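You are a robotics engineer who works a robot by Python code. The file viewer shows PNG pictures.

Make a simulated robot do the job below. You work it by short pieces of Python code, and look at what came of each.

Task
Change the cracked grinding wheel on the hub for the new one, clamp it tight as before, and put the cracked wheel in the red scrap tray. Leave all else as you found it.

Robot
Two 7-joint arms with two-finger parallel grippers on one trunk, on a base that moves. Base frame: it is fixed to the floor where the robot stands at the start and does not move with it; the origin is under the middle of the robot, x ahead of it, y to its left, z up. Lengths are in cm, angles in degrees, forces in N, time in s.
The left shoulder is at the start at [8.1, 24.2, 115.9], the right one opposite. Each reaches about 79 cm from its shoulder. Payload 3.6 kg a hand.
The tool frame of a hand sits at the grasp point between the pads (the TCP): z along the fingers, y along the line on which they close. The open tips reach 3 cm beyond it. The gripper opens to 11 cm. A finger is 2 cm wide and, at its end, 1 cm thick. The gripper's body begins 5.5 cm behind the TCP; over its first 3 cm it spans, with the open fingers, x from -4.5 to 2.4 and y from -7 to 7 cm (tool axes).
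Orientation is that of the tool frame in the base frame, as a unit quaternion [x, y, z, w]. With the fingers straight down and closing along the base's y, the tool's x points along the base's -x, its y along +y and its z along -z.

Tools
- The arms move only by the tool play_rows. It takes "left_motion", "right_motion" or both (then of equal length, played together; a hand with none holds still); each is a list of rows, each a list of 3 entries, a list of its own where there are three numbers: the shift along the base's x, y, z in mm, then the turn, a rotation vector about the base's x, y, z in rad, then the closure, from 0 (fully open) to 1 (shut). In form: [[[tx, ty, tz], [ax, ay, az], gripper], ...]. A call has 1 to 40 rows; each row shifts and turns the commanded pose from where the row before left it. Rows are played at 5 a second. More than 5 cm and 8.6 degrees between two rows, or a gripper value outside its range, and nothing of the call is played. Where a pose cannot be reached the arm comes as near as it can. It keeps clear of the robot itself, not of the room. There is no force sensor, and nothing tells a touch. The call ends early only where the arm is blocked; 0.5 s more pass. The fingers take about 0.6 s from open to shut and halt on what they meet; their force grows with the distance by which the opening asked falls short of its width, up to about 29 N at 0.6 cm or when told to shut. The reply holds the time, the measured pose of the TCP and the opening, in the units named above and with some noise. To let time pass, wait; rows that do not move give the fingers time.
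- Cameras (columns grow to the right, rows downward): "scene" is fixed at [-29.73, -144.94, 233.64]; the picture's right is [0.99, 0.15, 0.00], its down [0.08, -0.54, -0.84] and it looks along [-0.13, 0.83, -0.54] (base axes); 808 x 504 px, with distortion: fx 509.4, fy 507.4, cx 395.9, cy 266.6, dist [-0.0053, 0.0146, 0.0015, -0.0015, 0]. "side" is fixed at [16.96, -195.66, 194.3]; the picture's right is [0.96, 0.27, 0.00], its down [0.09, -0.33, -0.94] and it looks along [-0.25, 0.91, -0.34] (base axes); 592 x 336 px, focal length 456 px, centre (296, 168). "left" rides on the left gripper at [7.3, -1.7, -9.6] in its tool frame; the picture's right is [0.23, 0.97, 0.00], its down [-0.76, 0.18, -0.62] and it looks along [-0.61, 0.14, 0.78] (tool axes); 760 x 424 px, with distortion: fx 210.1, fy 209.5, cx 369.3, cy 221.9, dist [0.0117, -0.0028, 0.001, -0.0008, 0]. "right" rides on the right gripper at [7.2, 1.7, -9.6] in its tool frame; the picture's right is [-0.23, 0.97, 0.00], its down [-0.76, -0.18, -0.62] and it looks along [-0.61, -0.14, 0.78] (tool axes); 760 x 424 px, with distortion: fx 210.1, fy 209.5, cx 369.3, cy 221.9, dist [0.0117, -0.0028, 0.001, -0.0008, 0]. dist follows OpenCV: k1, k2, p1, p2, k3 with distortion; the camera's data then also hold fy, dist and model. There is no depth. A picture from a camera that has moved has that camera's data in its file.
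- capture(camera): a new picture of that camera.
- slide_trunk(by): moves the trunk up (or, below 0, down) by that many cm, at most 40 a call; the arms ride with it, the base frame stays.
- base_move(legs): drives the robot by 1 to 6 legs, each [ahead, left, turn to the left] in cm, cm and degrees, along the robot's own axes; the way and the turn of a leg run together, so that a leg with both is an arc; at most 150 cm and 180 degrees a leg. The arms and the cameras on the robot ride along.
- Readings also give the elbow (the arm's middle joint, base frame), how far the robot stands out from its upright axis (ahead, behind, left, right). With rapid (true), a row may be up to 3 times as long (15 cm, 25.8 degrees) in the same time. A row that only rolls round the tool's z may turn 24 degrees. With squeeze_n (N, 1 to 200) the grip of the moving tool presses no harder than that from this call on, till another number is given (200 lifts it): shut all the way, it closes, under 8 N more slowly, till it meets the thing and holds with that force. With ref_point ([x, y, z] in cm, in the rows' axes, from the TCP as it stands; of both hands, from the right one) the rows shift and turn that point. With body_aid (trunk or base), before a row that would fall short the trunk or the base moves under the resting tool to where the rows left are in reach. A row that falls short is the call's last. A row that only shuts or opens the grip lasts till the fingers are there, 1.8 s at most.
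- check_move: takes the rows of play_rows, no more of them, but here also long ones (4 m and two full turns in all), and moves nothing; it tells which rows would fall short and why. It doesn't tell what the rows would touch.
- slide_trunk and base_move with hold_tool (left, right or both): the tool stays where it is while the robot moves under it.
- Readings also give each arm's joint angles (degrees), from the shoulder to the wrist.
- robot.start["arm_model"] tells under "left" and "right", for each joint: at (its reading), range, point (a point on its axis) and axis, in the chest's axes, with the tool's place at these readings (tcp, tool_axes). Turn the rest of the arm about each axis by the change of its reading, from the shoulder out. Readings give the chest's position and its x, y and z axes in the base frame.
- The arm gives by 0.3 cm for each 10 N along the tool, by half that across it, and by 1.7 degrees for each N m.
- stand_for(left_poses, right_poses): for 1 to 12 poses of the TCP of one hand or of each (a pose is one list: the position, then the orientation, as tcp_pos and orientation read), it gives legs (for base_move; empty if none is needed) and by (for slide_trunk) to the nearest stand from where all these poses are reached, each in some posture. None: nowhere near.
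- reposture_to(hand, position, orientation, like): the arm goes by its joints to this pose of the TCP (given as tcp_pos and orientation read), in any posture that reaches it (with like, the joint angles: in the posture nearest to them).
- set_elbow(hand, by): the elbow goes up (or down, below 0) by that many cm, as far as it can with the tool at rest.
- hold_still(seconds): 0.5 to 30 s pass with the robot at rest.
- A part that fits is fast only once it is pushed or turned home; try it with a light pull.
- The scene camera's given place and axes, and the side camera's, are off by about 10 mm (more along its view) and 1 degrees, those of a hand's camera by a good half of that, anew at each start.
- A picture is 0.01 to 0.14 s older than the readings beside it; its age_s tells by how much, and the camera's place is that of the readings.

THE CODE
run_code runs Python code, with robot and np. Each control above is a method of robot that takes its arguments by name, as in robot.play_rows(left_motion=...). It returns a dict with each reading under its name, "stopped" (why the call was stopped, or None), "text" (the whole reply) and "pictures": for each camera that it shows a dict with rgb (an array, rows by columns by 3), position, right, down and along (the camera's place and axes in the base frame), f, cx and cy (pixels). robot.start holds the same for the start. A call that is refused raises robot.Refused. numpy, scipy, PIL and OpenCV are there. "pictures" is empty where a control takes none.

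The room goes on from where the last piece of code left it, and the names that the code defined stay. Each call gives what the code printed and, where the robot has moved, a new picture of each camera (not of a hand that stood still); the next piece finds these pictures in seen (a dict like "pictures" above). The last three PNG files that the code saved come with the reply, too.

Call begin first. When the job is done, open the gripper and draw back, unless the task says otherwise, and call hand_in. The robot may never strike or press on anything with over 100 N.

Request:
begin()

```text
The code runs in /workdir/runs/start0.
time_s: 0.0
left_tcp_pos: [36.11, 46.33, 111.13]
left_orientation: [0.0, 1.0, 0.0, 0.0]
left_grip_width: 10.99
left_joint angles: [21.0, 125.0, -10.5, 112.1, 152.1, -96.0, 41.6]
left_elbow: [7.52, 50.18, 133.41]
right_tcp_pos: [28.05, 5.26, 110.35]
right_orientation: [0.0, 1.0, 0.0, -0.001]
right_grip_width: 10.99
right_joint angles: [118.8, 1.3, -77.9, 113.2, -105.5, 114.4, -103.2]
right_elbow: [37.43, -22.03, 126.69]
trunk travel left (down, up): [-27.5, 48.8]
robot x, y, heading: [0.19, 0.03, 0.0]
stands out: [44.8, 27.0, 57.3, 30.0]
chest position: [6.2, -0.04, 116.26]
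chest axes: [[0.9852, 0.0, -0.1712], [0.0, 1.0, -0.0002], [0.1712, 0.0002, 0.9852]]
at 0 s; pictures: scene, right, left, side
```

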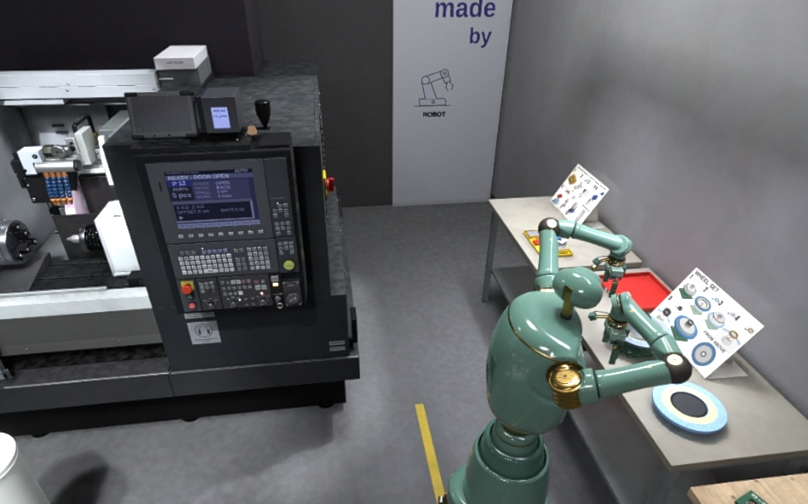

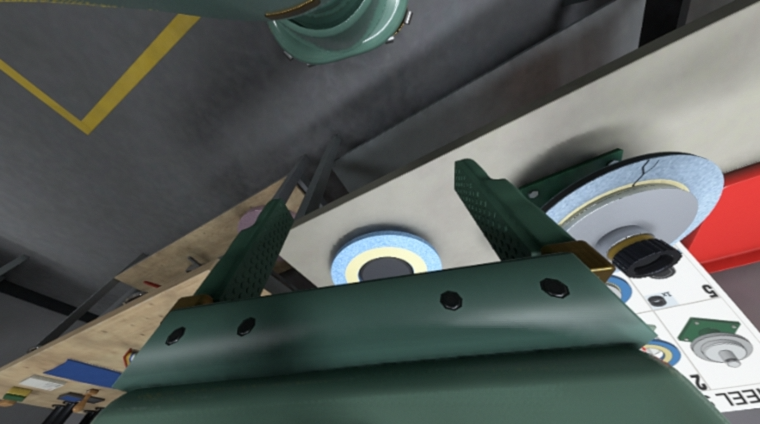

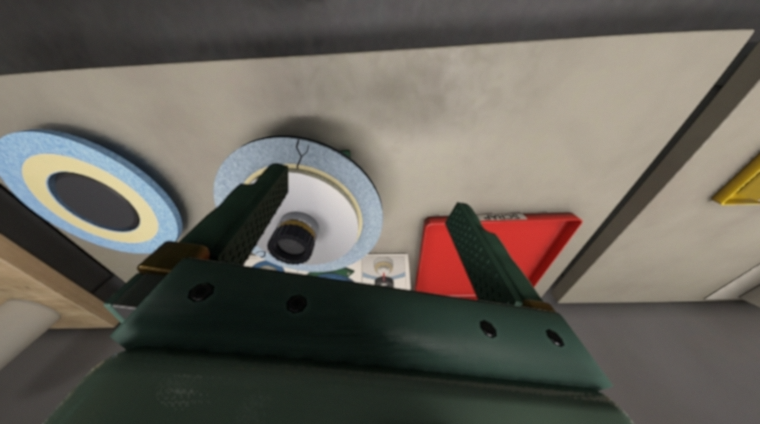

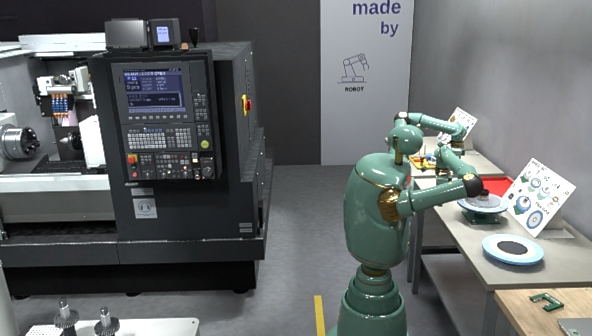

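```python
from PIL import Image
import cv2
P=robot.start['pictures']
for k,v in P.items():
    print(k,{a:(b if a!='rgb' else b.shape) for a,b in v.items()})
def crop(p,box,s,name):
    im=Image.fromarray(p['rgb']).crop(box)
    im=im.resize((int(im.width*s),int(im.height*s)),Image.LANCZOS); im.save(name)
crop(P['scene'],(560,200,800,460),4,'a.png')
crop(P['side'],(420,130,592,290),6,'b.png')
print(robot.start['arm_model'])
print(robot.start.keys())
```

```text
scene {'position': array([ -29.73, -144.94,  233.64]), 'right': array([0.9886, 0.1504, 0.    ]), 'down': array([ 0.0815, -0.536 , -0.8403]), 'along': array([-0.1264,  0.8307, -0.5422]), 'f': 509.4, 'cx': 395.9, 'cy': 266.6, 'fy': 507.4, 'dist': array([-0.0053,  0.0146,  0.0015, -0.0015,  0.    ]), 'model': 'radial', 'age_s': 0.076, 'rgb': (504, 808, 3)}
right {'position': array([ 20.84,   6.96, 120.07]), 'right': array([2.282e-01, 9.736e-01, 6.000e-04]), 'down': array([ 0.7614, -0.1788,  0.6231]), 'along': array([ 0.6068, -0.1417, -0.7822]), 'f': 210.1, 'cx': 369.3, 'cy': 221.9, 'fy': 209.5, 'dist': array([ 0.0117, -0.0028,  0.001 , -0.0008,  0.    ]), 'model': 'radial', 'age_s': 0.018, 'rgb': (424, 760, 3)}
left {'position': array([ 28.85,  44.65, 120.69]), 'right': array([-2.279e-01,  9.737e-01,  3.000e-04]), 'down': array([0.7613, 0.178 , 0.6235]), 'along': array([ 0.6071,  0.1423, -0.7818]), 'f': 210.1, 'cx': 369.3, 'cy': 221.9, 'fy': 209.5, 'dist': array([ 0.0117, -0.0028,  0.001 , -0.0008,  0.    ]), 'model': 'radial', 'age_s': 0.034, 'rgb': (424, 760, 3)}
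side {'position': array([  16.96, -195.66,  194.3 ]), 'right': array([0.963 , 0.2694, 0.    ]), 'down': array([ 0.0914, -0.3266, -0.9407]), 'along': array([-0.2534,  0.906 , -0.3391]), 'f': 455.9, 'cx': 296.0, 'cy': 168.0, 'age_s': 0.075, 'rgb': (336, 592, 3)}
{'left': {'at': [21.01, 124.96, -10.47, 112.14, 152.1, -96.05, 41.58], 'range': [[-66.0, 170.0], [-23.0, 147.0], [-147.0, 147.0], [2.0, 144.0], [-164.0, 164.0], [-164.0, 164.0], [-172.0, 172.0]], 'point': [[1.94, 17.34, 0.02], [1.94, 24.14, 0.03], [0.02, 31.81, 5.03], [-1.64, 50.01, 17.34], [7.87, 50.38, 18.99], [27.01, 46.22, 18.92], [27.96, 46.22, 13.51]], 'axis': [[0.0, -1.0, -0.0002], [0.9334, 0.0, 0.359], [0.2057, -0.8194, -0.535], [0.1197, 0.5637, -0.8173], [-0.9772, 0.2125, 0.0034], [-0.6515, -0.6485, 0.3937], [-0.1719, -0.0006, 0.9851]], 'slides': [False, False, False, False, False, False, False], 'tcp': [30.28, 46.23, 0.21], 'tool_axes': [[-0.9851, -0.0008, -0.1719], [-0.0009, 1.0, 0.0004], [0.1719, 0.0006, -0.9851]]}, 'right': {'at': [118.8, 1.27, -77.95, 113.15, -105.5, 114.44, -103.24], 'range': [[-66.0, 170.0], [-23.0, 147.0], [-147.0, 147.0], [2.0, 144.0], [-164.0, 164.0], [-164.0, 164.0], [-172.0, 172.0]], 'point': [[1.95, -17.39, 0.02], [1.95, -24.2, 0.01], [10.14, -24.41, 4.53], [29.03, -22.04, 15.62], [27.42, -12.62, 17.03], [19.21, 5.16, 16.8], [20.15, 5.16, 11.38]], 'axis': [[0.0, -1.0, -0.0002], [0.4821, 0.0002, -0.8761], [0.8759, -0.0223, 0.482], [-0.4756, -0.209, 0.8545], [-0.4195, 0.9077, -0.0114], [-0.745, 0.1987, -0.6368], [0.1709, 0.0004, -0.9853]], 'slides': [False, False, False, False, False, False, False], 'tcp': [22.46, 5.17, -1.92], 'tool_axes': [[-0.9853, 0.0002, -0.1709], [0.0001, 1.0, 0.0004], [0.1709, 0.0004, -0.9853]]}}
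dict_keys(['stopped', 'text', 'time_s', 'left_tcp_pos', 'left_orientation', 'left_grip_width', 'left_joint angles', 'left_elbow', 'right_tcp_pos', 'right_orientation', 'right_grip_width', 'right_joint angles', 'right_elbow', 'trunk travel left (down, up)', 'robot x, y, heading', 'stands out', 'chest position', 'chest axes', 'pictures', 'arm_model'])
at 0 s; pictures: a.png, b.png
```

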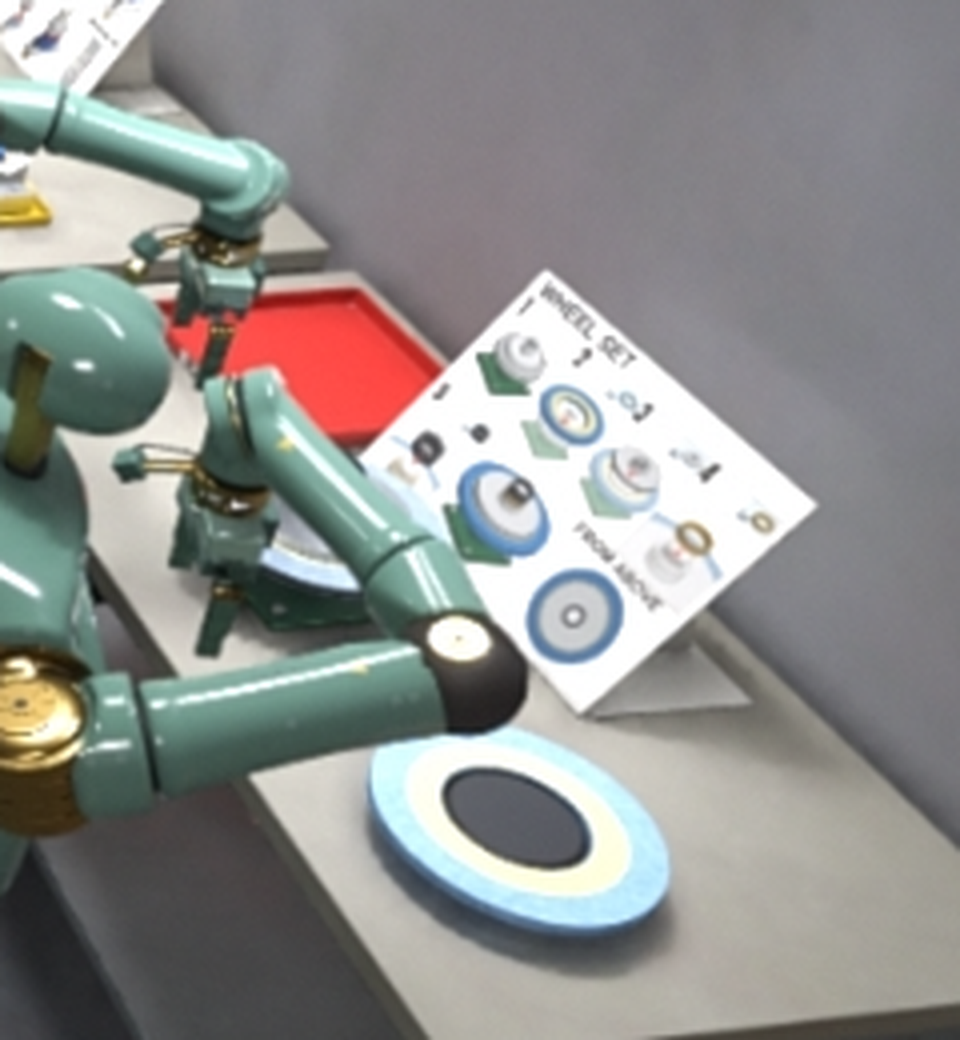

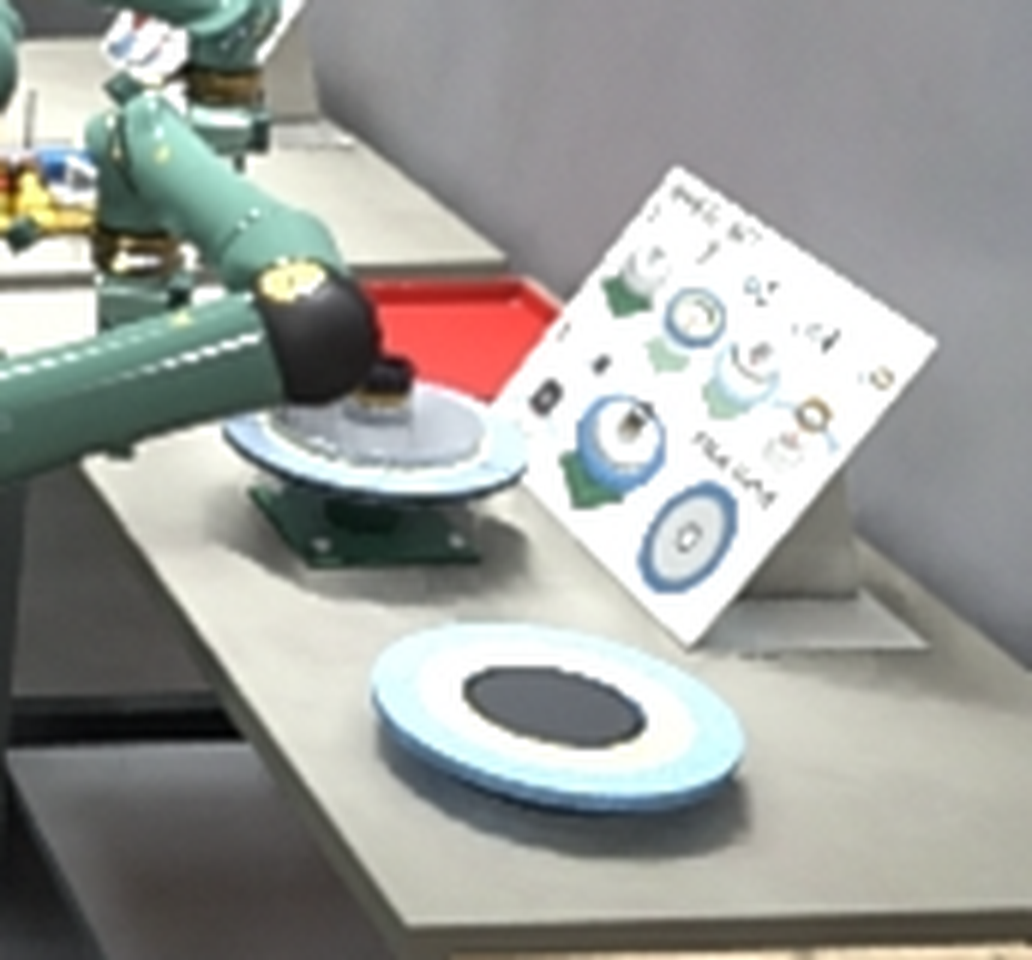

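```python
from scipy.spatial.transform import Rotation as Rot
np.set_printoptions(precision=2,suppress=True,linewidth=160)
def Kd(p):
    K=np.array([[p['f'],0,p['cx']],[0,p.get('fy',p['f']),p['cy']],[0,0,1.]])
    return K,np.array(p.get('dist',np.zeros(5)),float)
def Rc(p):
    M=np.array([p['right'],p['down'],p['along']],float).T
    u,s,vt=np.linalg.svd(M); return u@vt
def ray(p,uv):
    K,d=Kd(p); x=cv2.undistortPoints(np.array([[uv]],float),K,d)[0,0]
    v=Rc(p)@np.array([x[0],x[1],1]); return np.array(p['position'],float),v/np.linalg.norm(v)
def proj(p,X):
    X=np.atleast_2d(np.array(X,float)); K,d=Kd(p)
    Y=(X-p['position'])@Rc(p)
    return cv2.projectPoints(Y,np.zeros(3),np.zeros(3),K,d)[0][:,0]
def onz(p,uv,z):
    o,v=ray(p,uv); return o+v*(z-o[2])/v[2]
def tri(obs):
    A=np.zeros((3,3));b=np.zeros(3);rs=[]
    for p,uv in obs:
        o,v=ray(p,uv);M=np.eye(3)-np.outer(v,v);A+=M;b+=M@o;rs.append((o,M))
    X=np.linalg.solve(A,b)
    return X,[round(float(np.linalg.norm(M@(X-o))),2) for o,M in rs]
print('nut',tri([(P['left'],(290,244)),(P['right'],(655,262)),(P['side'],(484.2,191))]))
print('new',tri([(P['left'],(93,201)),(P['right'],(386,272)),(P['side'],(420+555/6,130+705/6)),(P['scene'],(560+517/4,200+817/4))]))
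print('crack',tri([(P['left'],(298,139)),(P['right'],(659,158))]))
for n,a,b in [('sheetTL',(545,270),(677,166)),('TR',(818,505),(937,343)),('BR',(582,712),(692,646)),('corner',(430,1038),(408,925))]:
    print(n,tri([(P['scene'],(560+a[0]/4,200+a[1]/4)),(P['side'],(420+b[0]/6,130+b[1]/6))]))
crop(P['left'],(180,110,420,300),4,'a.png')
crop(P['right'],(500,120,760,424),3.5,'b.png')
```

```text
nut (array([ 50.89,  39.25, 101.92]), [1.24, 0.67, 1.86])
new (array([59.86,  2.01, 89.71]), [0.59, 0.3, 3.06, 2.37])
crack (array([38.2 , 38.37, 95.57]), [0.02, 0.02])
sheetTL (array([ 73.78,  58.29, 115.61]), [3.02, 3.02])
TR (array([ 84.74,  19.73, 115.32]), [2.68, 2.68])
BR (array([71.69, 17.27, 89.31]), [2.81, 2.81])
corner (array([ 47.87, -20.68,  84.41]), [2.47, 2.47])
at 0 s; pictures: a.png, b.png
```

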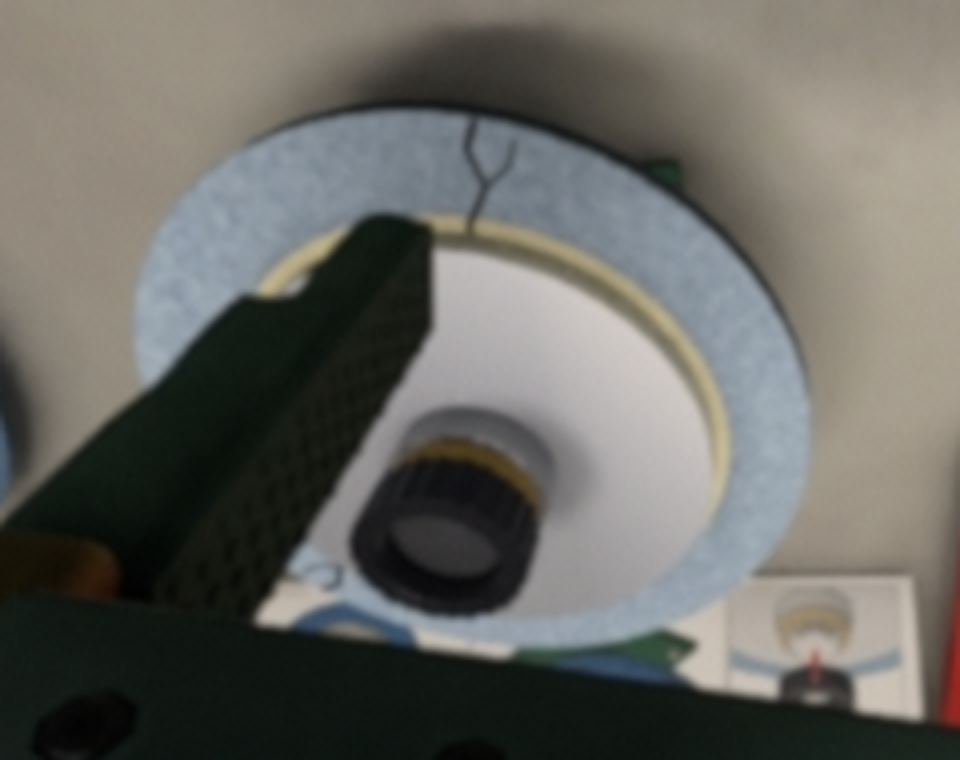

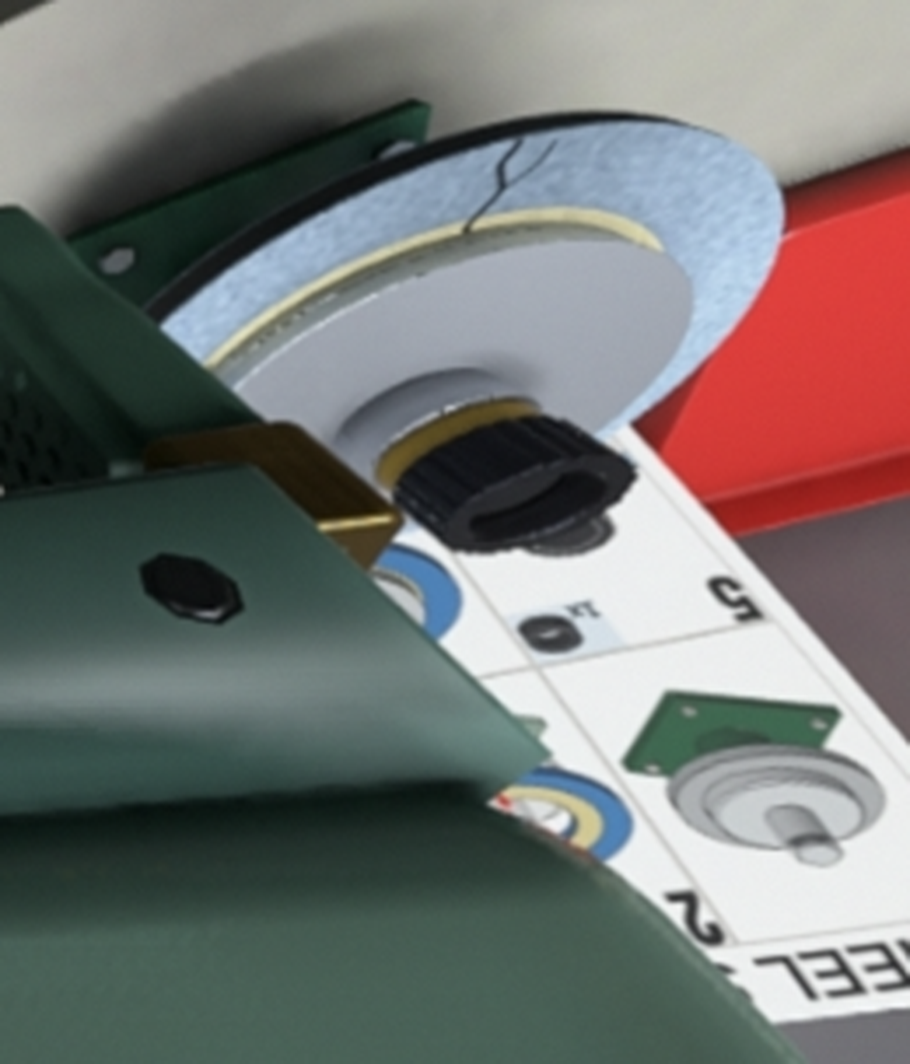

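```python
last=dict(robot.start)
def upd(r):
    global last
    for k,v in r.items():
        if k not in('pictures',): last[k]=v
    return r
def pose(h):
    return np.array(last[h+'_tcp_pos'],float),Rot.from_quat(last[h+'_orientation'])
G={'left':0.,'right':0.}
def RZY(z,y):
    z=np.array(z,float);z/=np.linalg.norm(z);y=np.array(y,float);y-=z*(y@z);y/=np.linalg.norm(y)
    return Rot.from_matrix(np.array([np.cross(y,z),y,z]).T)
DOWN=Rot.from_quat([0,1,0,0])
def Rz(a): return Rot.from_euler('z',a,degrees=True)
def Ry(a): return Rot.from_euler('y',a,degrees=True)
def Rx(a): return Rot.from_euler('x',a,degrees=True)
def mkrows(p0,R0,p1,R1,g,step=3.,astep=7.,n=None):
    d=np.array(p1,float)-p0; rv=(R1*R0.inv()).as_rotvec()
    if n is None: n=max(1,int(np.ceil(max(np.linalg.norm(d)/step,np.degrees(np.linalg.norm(rv))/astep))))
    return [[(d*10/n).tolist(),(rv/n).tolist(),float(g)] for _ in range(n)]
def show(h,r=None):
    p,R=pose(h)
    print(h,'p',p,'z',R.as_matrix()[:,2],'y',R.as_matrix()[:,1],'w',last[h+'_grip_width'],'J',last[h+'_joint angles'],'t',last['time_s'],'STOP: '+str(r['stopped']) if r is not None and r['stopped'] else '')
def play(h,rows,quiet=False,**kw):
    r=None
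    for i in range(0,len(rows),40):
        r=upd(robot.play_rows(**{h+'_motion':rows[i:i+40]},**kw))
        if r['stopped']: break
    G[h]=rows[-1][2]
    if not quiet or r['stopped']: show(h,r)
    return r
def move(h,p=None,R=None,g=None,step=3.,astep=7.,quiet=False,**kw):
    p0,R0=pose(h)
    return play(h,mkrows(p0,R0,p0 if p is None else p,R0 if R is None else R,G[h] if g is None else g,step,astep),quiet,**kw)
def check(h,wps):
    p0,R0=pose(h);rows=[]
    for p,R in wps:
        rows+=mkrows(p0,R0,p,R,G[h],10,25);p0,R0=np.array(p,float),R
    r=robot.check_move(**{h+'_motion':rows});print(r['text']);return r
def cap(c):
    r=robot.capture(camera=c);upd(r);return r['pictures'][c]
check('left',[((30,62,120),DOWN)])
Rv=Rz(22)*Ry(-38)*DOWN
print(Rv.as_matrix())
check('right',[((35,10,120),DOWN),((54,29,118),Rv)])
```

```text
every row is in reach
[[-0.73 -0.37  0.57]
 [-0.3   0.93  0.23]
 [-0.62  0.   -0.79]]
right hand would fall short: row 4, 5 (row 4: joint 2 at its end (1 is at the shoulder); short by 3.3 cm and 5.0 degrees; no clear posture reaches the last pose from here; it does with the base 7.1 cm ahead and 7.1 to the left; it does with the tool turned by [23.0, -13.0, 13.0] degrees about the base axes; with body_aid the robot looks for a place from which the rows are in reach)
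at 0 s; pictures: scene, side
```

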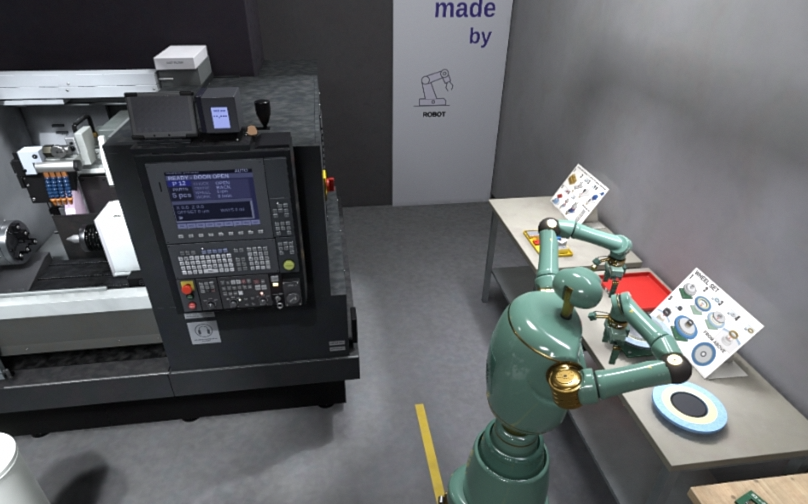

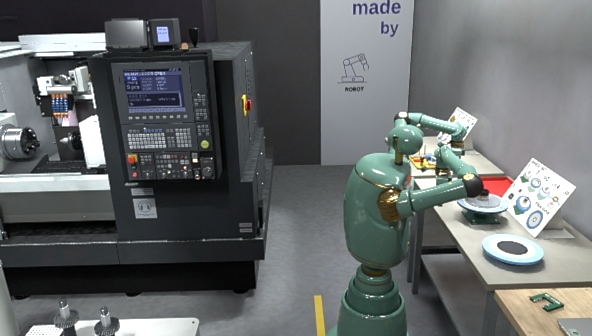

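```python
move('left',(30,62,120),DOWN)
Rv=Rz(32)*Ry(-35)*DOWN
r=check('right',[((35,10,120),DOWN),((54,22,118),Rv)])
if 'every row' in r['text']:
    move('right',(35,10,120),DOWN)
    move('right',(54,22,118),Rv)
```

```text
left p [ 29.88  61.94 120.1 ] z [ 0.  0. -1.] y [0. 1. 0.] w 10.99 J [34.6, 120.6, -16.8, 80.7, 164.3, -131.5, 31.0] t 2.0 
every row is in reach
right p [ 35.05   9.9  120.04] z [-0. -0. -1.] y [-0.  1. -0.] w 10.99 J [133.1, -5.6, -81.3, 81.3, -100.1, 122.9, -130.4] t 3.5 
right p [ 53.97  22.25 117.96] z [ 0.49  0.3  -0.82] y [-0.53  0.85 -0.  ] w 10.99 J [125.1, -22.6, -88.1, 46.9, -115.5, 86.8, -164.2] t 5.5
at 5 s; pictures: scene, right, left, side
```

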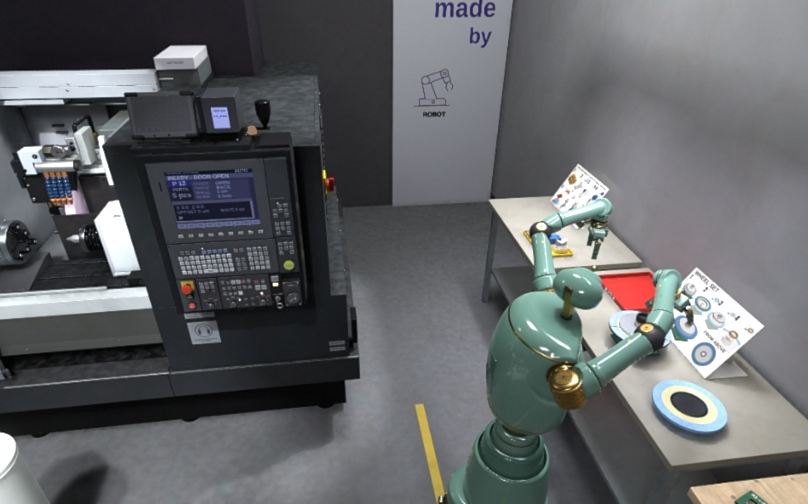

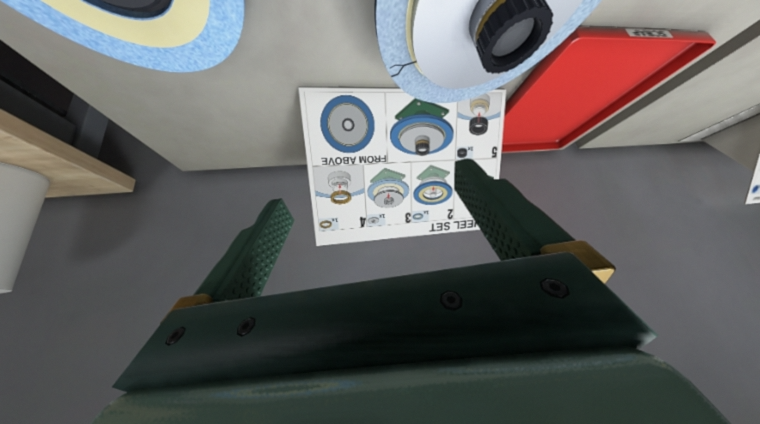

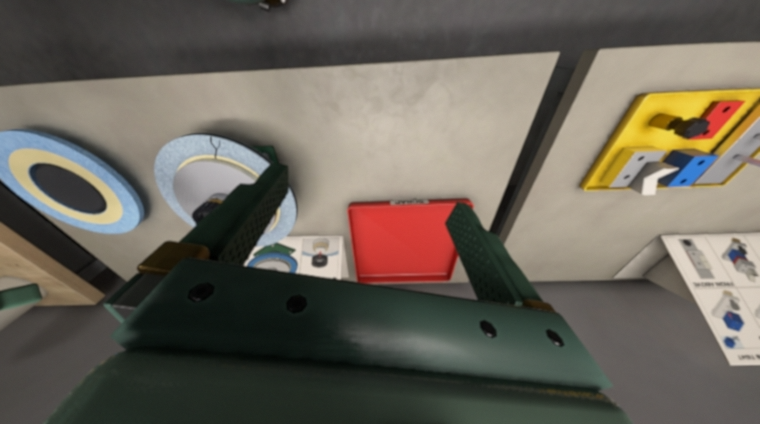

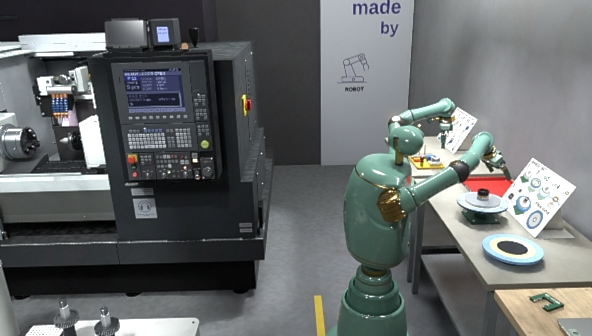

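```python
V1=dict(seen)
def cropr(p,box,s,name):
    im=Image.fromarray(p['rgb']).crop(box).rotate(180)
    im=im.resize((int(im.width*s),int(im.height*s)),Image.LANCZOS); im.save(name)
cropr(seen['right'],(290,80,515,255),5,'a.png')
cropr(seen['right'],(360,0,620,120),4,'b.png')
print('sheet',tri([(V1['right'],(299,88)),(P['scene'],(560+582/4,200+712/4)),(P['side'],(420+692/6,130+646/6))]))
print('crack',tri([(P['left'],(298,139)),(P['right'],(648,160)),(V1['left'],(211,137)),(V1['right'],(392,67))]))
```

```text
sheet (array([72.75, 20.15, 87.39]), [0.33, 2.79, 2.95])
crack (array([43.68, 35.19, 94.86]), [5.47, 5.79, 4.91, 15.65])
at 5 s; pictures: a.png, b.png
```

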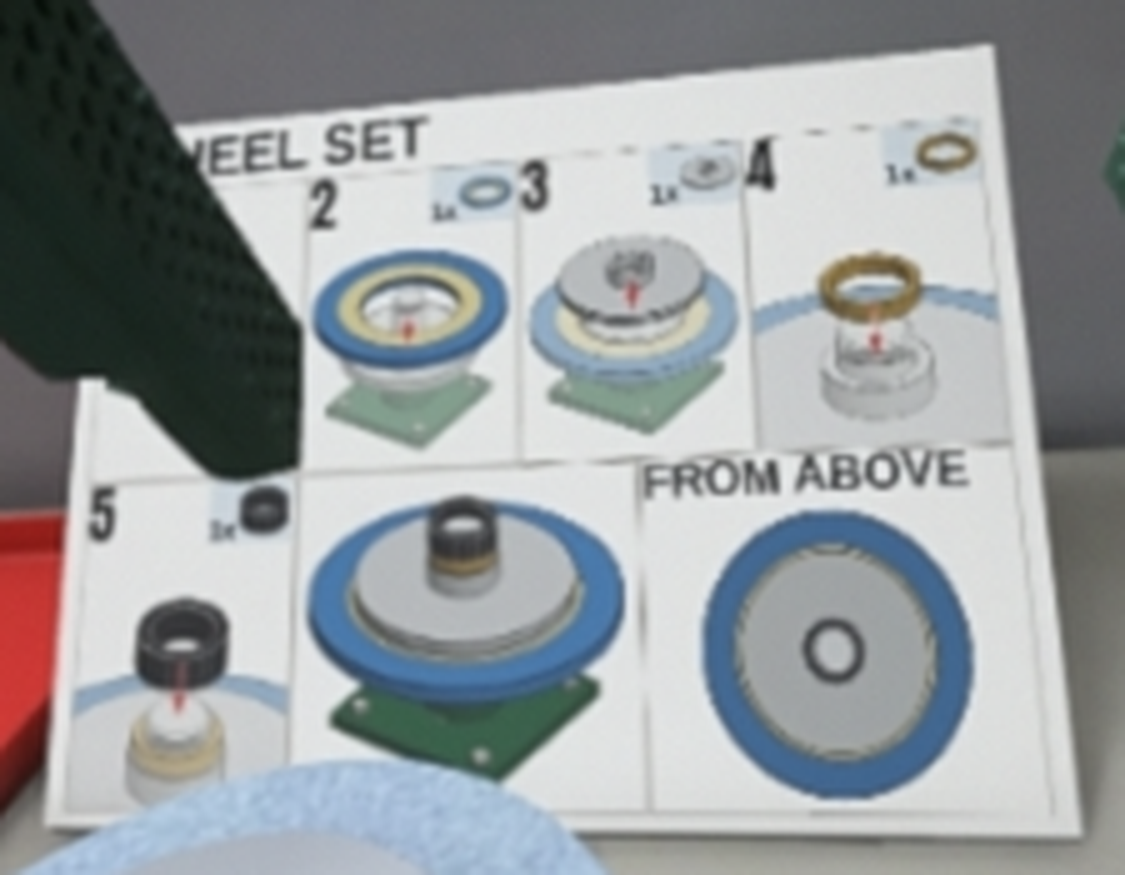

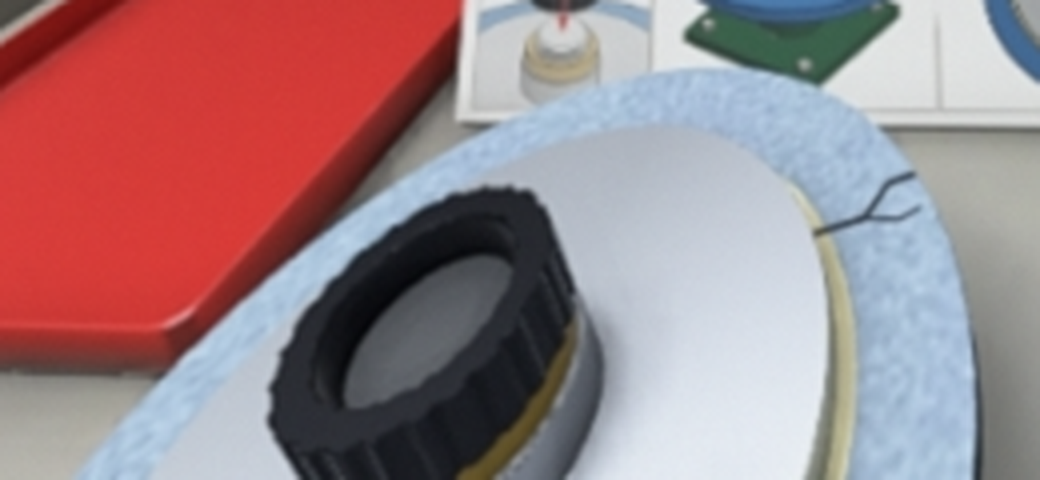

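```python
print('bench corner',tri([(P['left'],(754,30)),(V1['left'],(559,52))]))
print('tray c',tri([(P['left'],(424,218)),(V1['left'],(348,204)),(V1['right'],(579,28))]))
print('tray c2',tri([(P['left'],(582,215)),(V1['left'],(473,200)),(V1['right'],(715,37))]))
print('crack',tri([(P['left'],(301,156)),(P['right'],(644,172)),(V1['left'],(215,149))]))
for z in (85,86,87):
    print(z,[onz(V1['left'],uv,z) for uv in[(0,87),(280,69),(559,52)]],[onz(P['right'],uv,z) for uv in[(292,224),(740,2)]])
    print('  tray',[onz(V1['left'],uv,z+2) for uv in[(348,204),(473,200),(354,283),(450,280)]])
    print('  sheet',[onz(V1['right'],uv,z) for uv in[(299,88),(506,90)]])
```

```text
bench corner (array([15.69, 89.91, 86.05]), [0.06, 0.06])
tray c (array([51.47, 61.55, 86.82]), [0.21, 0.34, 0.4])
tray c2 (array([43.72, 91.07, 86.62]), [0.56, 0.25, 0.51])
crack (array([40.48, 38.55, 94.87]), [0.06, 0.06, 0.05])
85 [array([42.12, -2.38, 85.  ]), array([28.24, 46.02, 85.  ]), array([15.58, 90.65, 85.  ])] [array([ 44.81, -15.67,  85.  ]), array([25.83, 50.25, 85.  ])]
  tray [array([51.65, 61.77, 87.  ]), array([43.76, 90.69, 87.  ]), array([82.83, 69.03, 87.  ]), array([73.97, 99.78, 87.  ])]
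  sheet [array([74.48, 20.57, 85.  ]), array([63.69, 62.38, 85.  ])]
86 [array([41.68, -0.97, 86.  ]), array([28.12, 46.34, 86.  ]), array([15.74, 89.97, 86.  ])] [array([ 44.13, -15.02,  86.  ]), array([25.69, 49.02, 86.  ])]
  tray [array([50.97, 61.74, 88.  ]), array([43.27, 89.97, 88.  ]), array([81.42, 68.82, 88.  ]), array([72.77, 98.86, 88.  ])]
  sheet [array([73.64, 20.49, 86.  ]), array([63.13, 61.16, 86.  ])]
87 [array([41.25,  0.44, 87.  ]), array([28.  , 46.67, 87.  ]), array([15.9 , 89.29, 87.  ])] [array([ 43.44, -14.38,  87.  ]), array([25.54, 47.78, 87.  ])]
  tray [array([50.29, 61.71, 89.  ]), array([42.78, 89.26, 89.  ]), array([80.01, 68.62, 89.  ]), array([71.56, 97.93, 89.  ])]
  sheet [array([72.79, 20.41, 87.  ]), array([62.58, 59.94, 87.  ])]
at 5 s; pictures: none, as the robot has not moved
```

```python
TH=15.9
RB=Rz(TH)
def B(u,v,z): return RB.apply([u,v,z])
def iB(p): return RB.inv().apply(p)
move('right',(40,-5,120),DOWN)
def base_to(u,v,hd=TH,**kw):
    x,y,h=last['robot x, y, heading']; t=B(u,v,0)
    d=Rz(-h).apply([t[0]-x,t[1]-y,0])
    legs=[[float(d[0]),float(d[1]),0.]]
    if abs(hd-h)>0.7: legs.append([0,0,float(hd-h)])
    r=upd(robot.base_move(legs=legs,**kw)); print(r['stopped'],last['robot x, y, heading'],iB(list(last['robot x, y, heading'][:2])+[0]))
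    return r
r=base_to(1,20)
show('left');show('right')
```

```text
right p [ 39.95  -5.32 119.91] z [ 0.01  0.01 -1.  ] y [-0.    1.    0.01] w 10.99 J [133.1, 21.5, -86.3, 99.2, -99.9, 123.2, -141.3] t 8.1 
None [-4.56, 19.17, 15.9] [ 0.87 19.69  0.  ]
left p [  7.16  87.21 120.07] z [ 0.  0. -1.] y [-0.28  0.96  0.  ] w 10.99 J [34.5, 120.6, -16.8, 80.8, 164.2, -131.4, 31.0] t 11.3 
right p [ 35.15  25.27 119.83] z [ 0.01  0.01 -1.  ] y [-0.27  0.96  0.01] w 10.99 J [133.1, 21.4, -86.4, 98.9, -99.7, 123.4, -141.3] t 11.3
at 11 s; pictures: scene, right, left, side
```

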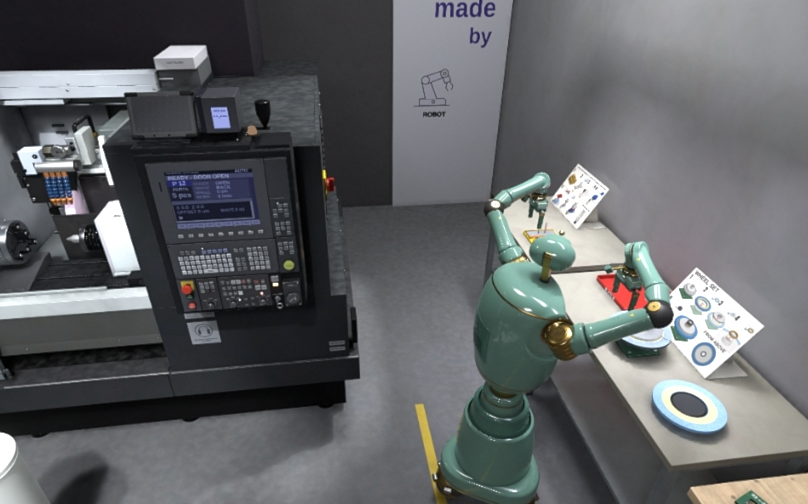

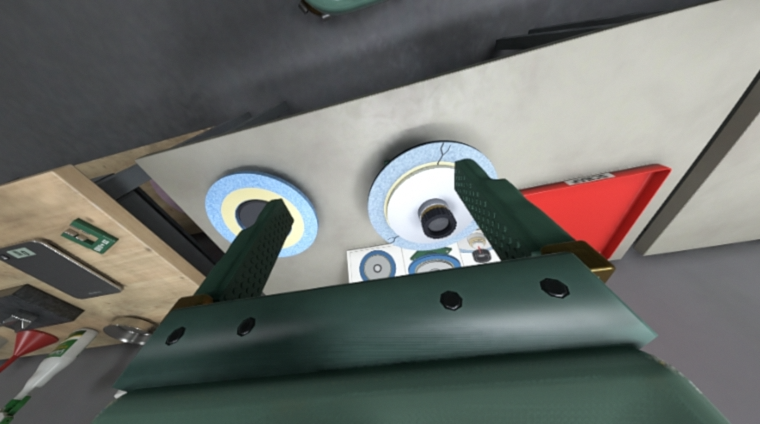

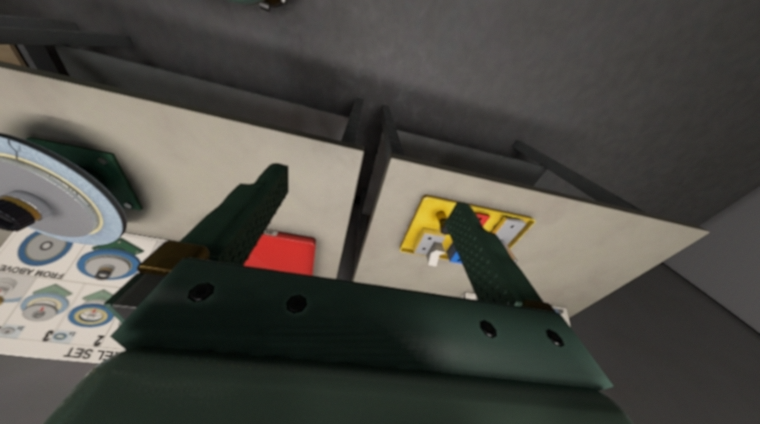

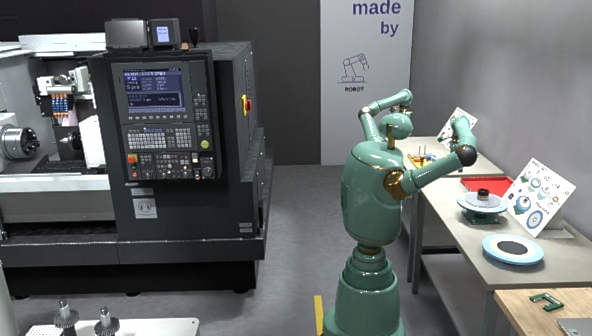

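```python
def poseB(h):
    p,R=pose(h); return iB(p),RB.inv()*R
def show(h,r=None):
    p,R=poseB(h)
    print(h,'p',p,'z',np.round(R.as_matrix()[:,2],3).tolist(),'y',np.round(R.as_matrix()[:,1],3).tolist(),'w',last[h+'_grip_width'],'J',last[h+'_joint angles'],'t',last['time_s'],'STOP: '+str(r['stopped']) if r is not None and r['stopped'] else '')
def mv(h,p=None,R=None,g=None,**kw):
    return move(h,None if p is None else B(*p),None if R is None else RB*R,g,**kw)
def chk(h,wps,quiet=False):
    p0,R0=pose(h);rows=[]
    for p,R in wps:
        p=B(*p);R=RB*R
        rows+=mkrows(p0,R0,p,R,G[h],10,25);p0,R0=p,R
    r=robot.check_move(**{h+'_motion':rows})
    ok='every row' in r['text']
    if not(ok and quiet): print(r['text'])
    return ok
SN=[]
def snap(c):
    r=robot.capture(camera=c);upd(r);p=dict(r['pictures'][c]);p['cam']=c
    p['position']=iB(p['position'])
    for k in('right','down','along'): p[k]=iB(p[k])
    if c in('left','right'):
        p['tp'],p['tR']=poseB(c)
    p['i']=len(SN);SN.append(p);return p
def sheet(ps,name,cols=2,s=1):
    ims=[p['rgb'] for p in ps]
    while len(ims)%cols: ims.append(np.zeros_like(ims[0]))
    im=np.vstack([np.hstack(ims[i:i+cols]) for i in range(0,len(ims),cols)])
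    Image.fromarray(im).resize((int(im.shape[1]*s),int(im.shape[0]*s))).save(name)
views=[((56,22,113),DOWN),((58,24,113),Rz(45)*DOWN),((58,24,113),Rz(-45)*DOWN),((58,22,113),Rz(-90)*DOWN),((60,16,115),Rz(20)*Ry(-30)*DOWN),((52,20,112),Rz(0)*Ry(-45)*DOWN)]
CR=[]
for p,R in views:
    if chk('right',[(p,R)],True):
        mv('right',p,R); robot.hold_still(seconds=0.5); CR.append(snap('right'))
sheet(CR,'a.png')
```

```text
right p [ 56.    21.95 113.18] z [0.001, 0.004, -1.0] y [0.005, 1.0, 0.004] w 10.99 J [123.7, -2.3, -99.7, 53.7, -104.1, 117.6, -164.0] t 13.6 
right hand would fall short: row 1, 2 (row 1: joint 7 at its end (1 is at the shoulder); short by 1.0 cm and 15.0 degrees; another posture of the arm reaches the last pose; with body_aid the robot looks for a place from which the rows are in reach)
right p [ 57.93  23.93 112.86] z [-0.002, -0.003, -1.0] y [0.704, 0.711, -0.004] w 10.99 J [122.0, -12.0, -102.0, 35.5, -106.0, 121.9, -130.1] t 16.0 
right p [ 58.04  22.05 113.12] z [0.003, -0.0, -1.0] y [1.0, -0.007, 0.003] w 10.99 J [120.9, -6.5, -96.6, 43.0, -111.8, 122.9, -82.4] t 18.3 
right p [ 60.15  15.9  115.02] z [0.467, 0.166, -0.868] y [-0.348, 0.937, -0.008] w 10.99 J [125.4, 19.6, -96.6, 85.1, -113.7, 87.4, -158.6] t 22.6 
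right p [ 51.96  20.18 111.97] z [0.711, 0.001, -0.703] y [0.003, 1.0, 0.005] w 10.99 J [128.6, 12.6, -101.4, 109.6, -140.3, 98.2, -109.5] t 24.3
at 25 s; pictures: scene, right, side, a.png
```

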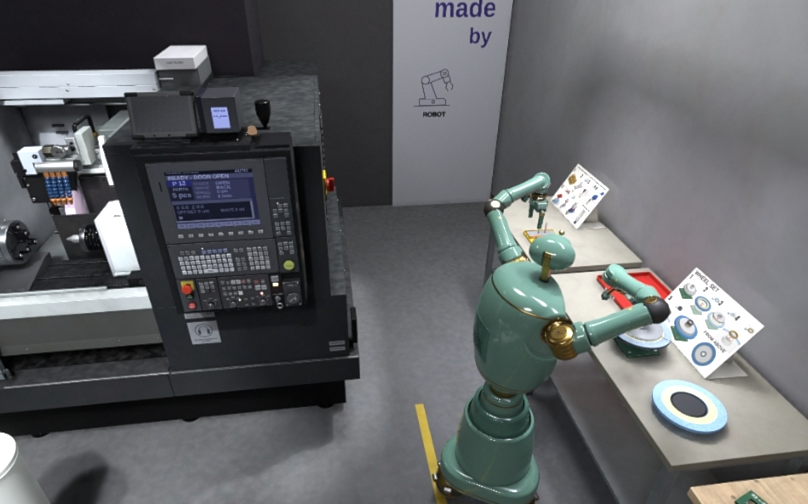

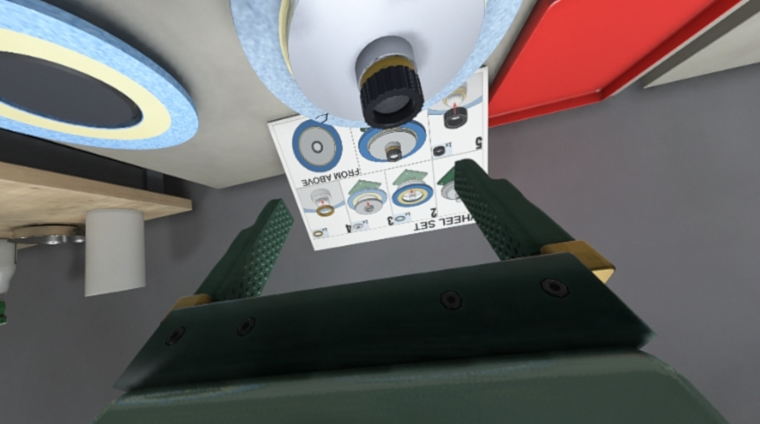

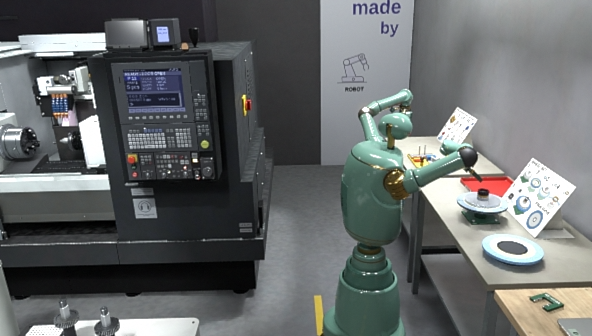

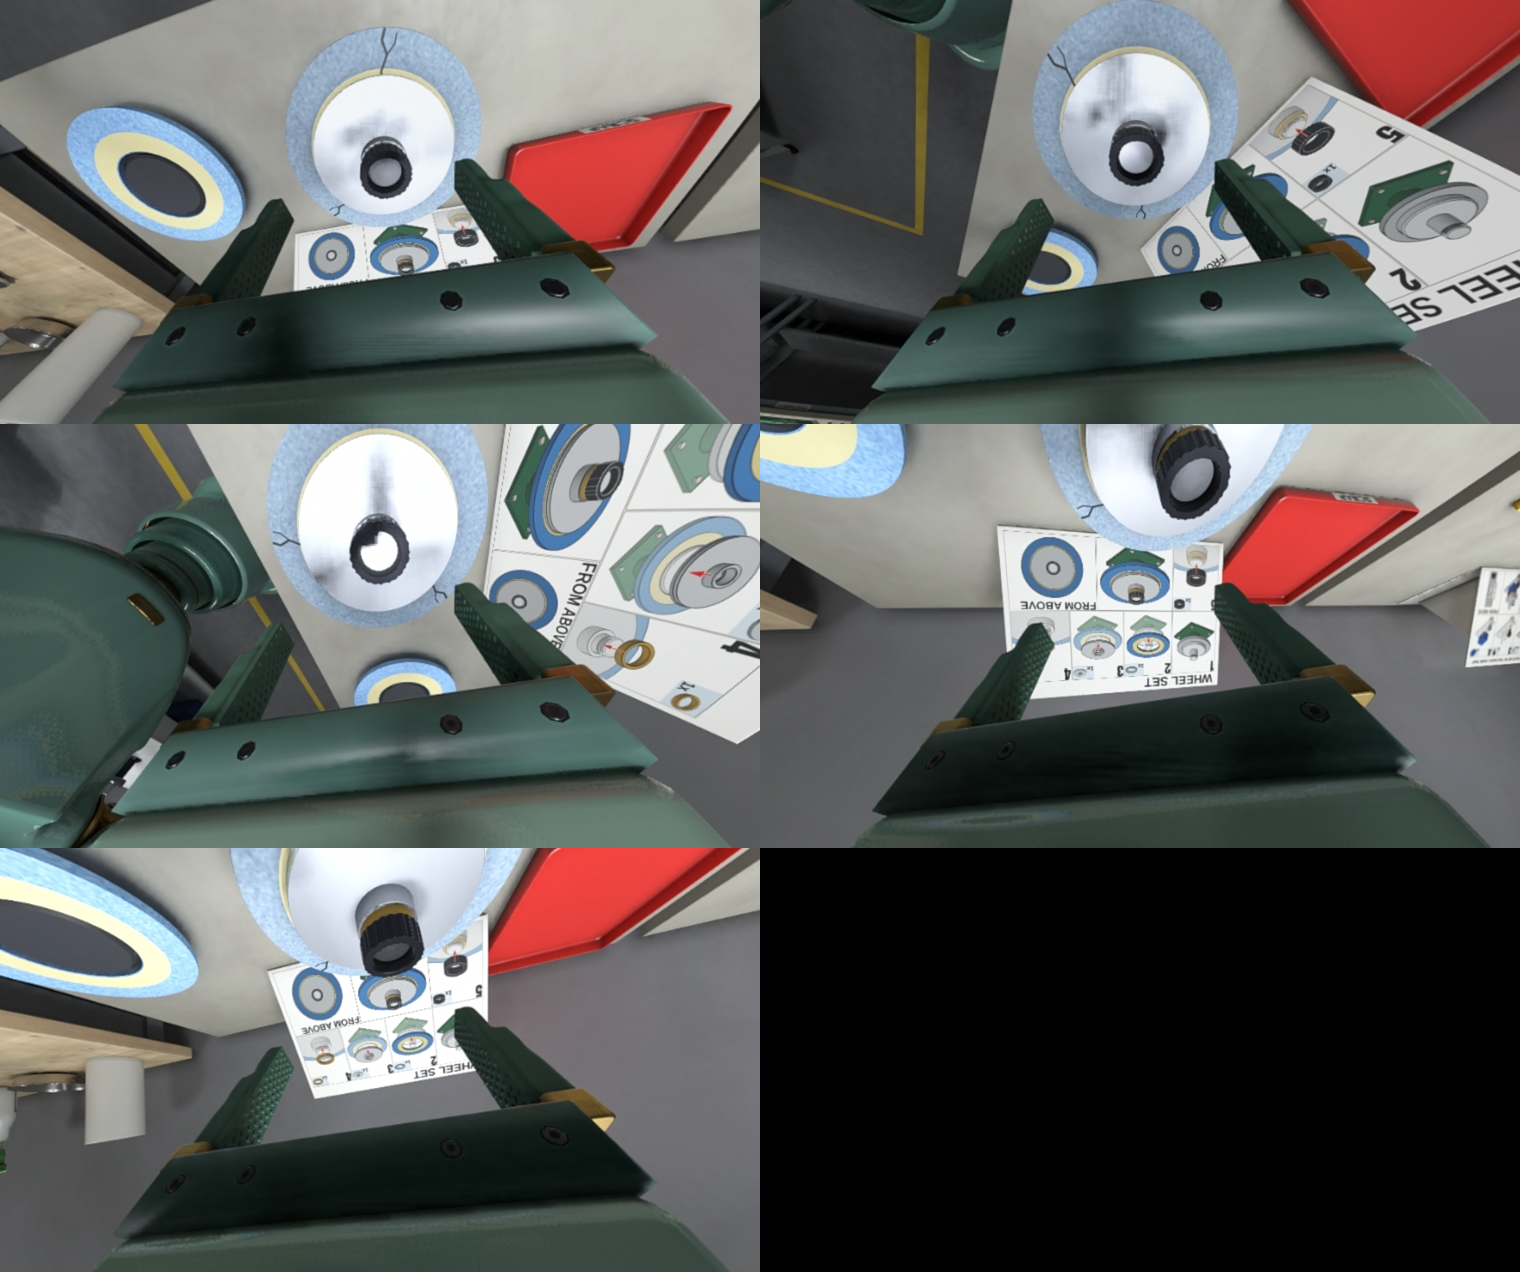

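```python
views=[((42,5,112),Ry(-45)*DOWN),((54,-14,108),DOWN),((42,-14,105),Ry(-45)*DOWN),((40,-16,95),Ry(-70)*DOWN),((40,-4,96),Rz(35)*Ry(-70)*DOWN),((42,8,99),Rz(40)*Ry(-70)*DOWN)]
CR2=[]
for p,R in views:
    if chk('right',[(p,R)],True):
        mv('right',p,R); robot.hold_still(seconds=0.5); CR2.append(snap('right'))
sheet(CR2,'a.png')
```

```text
right hand would fall short: row 2 (row 2: joint 4 at its end (1 is at the shoulder); short by 0.6 cm and 0.0 degrees; the last pose is in reach with the trunk moved by -5.0 cm; with body_aid the robot looks for a place from which the rows are in reach)
right hand would fall short: row 4 (row 4: joint 7 at its end (1 is at the shoulder); short by 3.2 cm and 4.0 degrees; another posture of the arm reaches the last pose; with body_aid the robot looks for a place from which the rows are in reach)
right hand would fall short: row 3, 4 (row 3: joint 4 at its end (1 is at the shoulder); short by 4.7 cm and 0.0 degrees; the last pose is in reach with the trunk moved by 10.0 cm; with body_aid the robot looks for a place from which the rows are in reach)
right hand would fall short: row 3, 4, 5 (row 3: joint 4, 5 at its end (1 is at the shoulder); short by 7.8 cm and 4.0 degrees; the last pose is in reach with the trunk moved by 5.0 cm; with body_aid the robot looks for a place from which the rows are in reach)
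right hand would fall short: row 2, 3, 4 (row 2: joint 4, 5 at its end (1 is at the shoulder); short by 2.7 cm and 4.0 degrees; the last pose is in reach with the trunk moved by 5.0 cm; with body_aid the robot looks for a place from which the rows are in reach)
right hand would fall short: row 2, 3 (row 2: joint 5 at its end (1 is at the shoulder); short by 4.1 cm and 10.0 degrees; the last pose is in reach with the trunk moved by 5.0 cm; with body_aid the robot looks for a place from which the rows are in reach)
Traceback (most recent call last):
  File "code9", line 7, in <module>
    sheet(CR2,'a.png')
    ~~~~~^^^^^^^^^^^^^
  File "code8", line 29, in sheet
    im=np.vstack([np.hstack(ims[i:i+cols]) for i in range(0,len(ims),cols)])
ValueError: need at least one array to concatenate
at 25 s; pictures: scene, side
```

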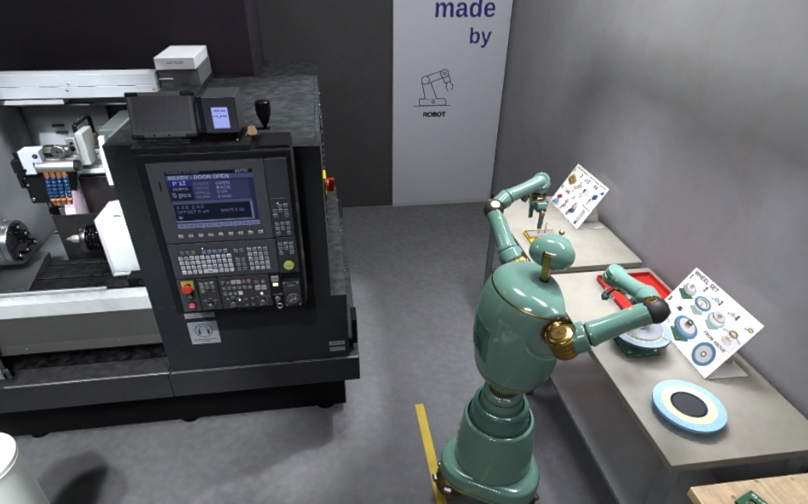

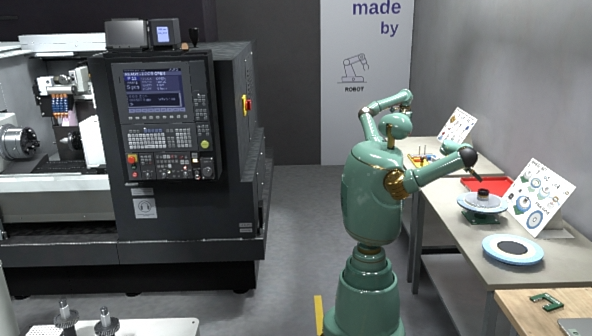

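```python
from scipy.optimize import least_squares
AM=robot.start['arm_model']
def chest():
    return np.array(last['chest position'],float),np.array(last['chest axes'],float).T
def fk_chest(h,q):
    m=AM[h];R=np.eye(3);t=np.zeros(3);pts=[]
    for i in range(7):
        a=np.array(m['axis'][i],float);a/=np.linalg.norm(a);c=np.array(m['point'][i],float)
        pts.append(R@c+t)
        Ri=Rot.from_rotvec(a*np.radians(q[i]-m['at'][i])).as_matrix()
        t=R@(c-Ri@c)+t;R=R@Ri
    return R@np.array(m['tcp'])+t,R@np.array(m['tool_axes']).T,np.array(pts)
def fk(h,q,ch=None):
    c,A=chest() if ch is None else ch
    p,R,pts=fk_chest(h,q); M=RB.inv().as_matrix()
    return M@(c+A@p),M@A@R,(c+pts@A.T)@M.T
for h in('left','right'):
    p,R,pts=fk(h,last[h+'_joint angles']);print(p,poseB(h)[0],np.degrees((Rot.from_matrix(R)*poseB(h)[1].inv()).as_rotvec()));print(pts, iB(last[h+'_elbow']))
def ik(h,p,R,q0,ch=None,w=0.002):
    rg=np.array(AM[h]['range']);q0=np.clip(np.array(q0,float),rg[:,0]+1,rg[:,1]-1)
    Rm=R.as_matrix()
    def f(q):
        pp,RR,_=fk(h,q,ch)
        return np.r_[pp-p,Rot.from_matrix(RR@Rm.T).as_rotvec()*30,(q-q0)*w]
    s=least_squares(f,q0,bounds=(rg[:,0],rg[:,1]),max_nfev=60)
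    return s.x,np.linalg.norm(s.fun[:6])
r=base_to(-13,12)
show('right');print(last['chest position'],last['chest axes'])
```

```text
[ 30.77  81.83 120.03] [ 30.75  81.86 120.03] [-0.02  0.07 -0.02]
[[  8.83  37.2  116.01]
 [  8.83  44.   116.01]
 [  6.86  52.08 120.29]
 [  5.09  71.36 130.8 ]
 [ 12.59  76.36 134.28]
 [ 30.79  81.84 139.02]
 [ 30.79  81.83 133.53]] [  5.15  71.32 130.65]
[ 51.86  20.04 111.91] [ 51.96  20.18 111.97] [-0.01  0.04 -0.1 ]
[[  8.84   2.46 116.01]
 [  8.84  -4.35 116.01]
 [ 16.83  -6.39 120.42]
 [ 36.32  -8.36 130.51]
 [ 38.75   0.95 129.67]
 [ 38.37  20.03 125.29]
 [ 42.27  20.03 121.41]] [ 36.35  -8.44 130.77]
None [-15.95, 7.94, 16.0] [-13.16  12.01   0.  ]
right p [ 38.03  12.42 112.03] z [0.71, -0.001, -0.704] y [0.004, 1.0, 0.004] w 10.99 J [128.7, 12.7, -101.3, 109.5, -140.1, 98.1, -109.8] t 26.5 
[-10.01, 9.68, 116.32] [[0.9477, 0.2706, -0.1695], [-0.2746, 0.9616, 0.0001], [0.163, 0.0464, 0.9855]]
at 26 s; pictures: scene, right, left, side
```

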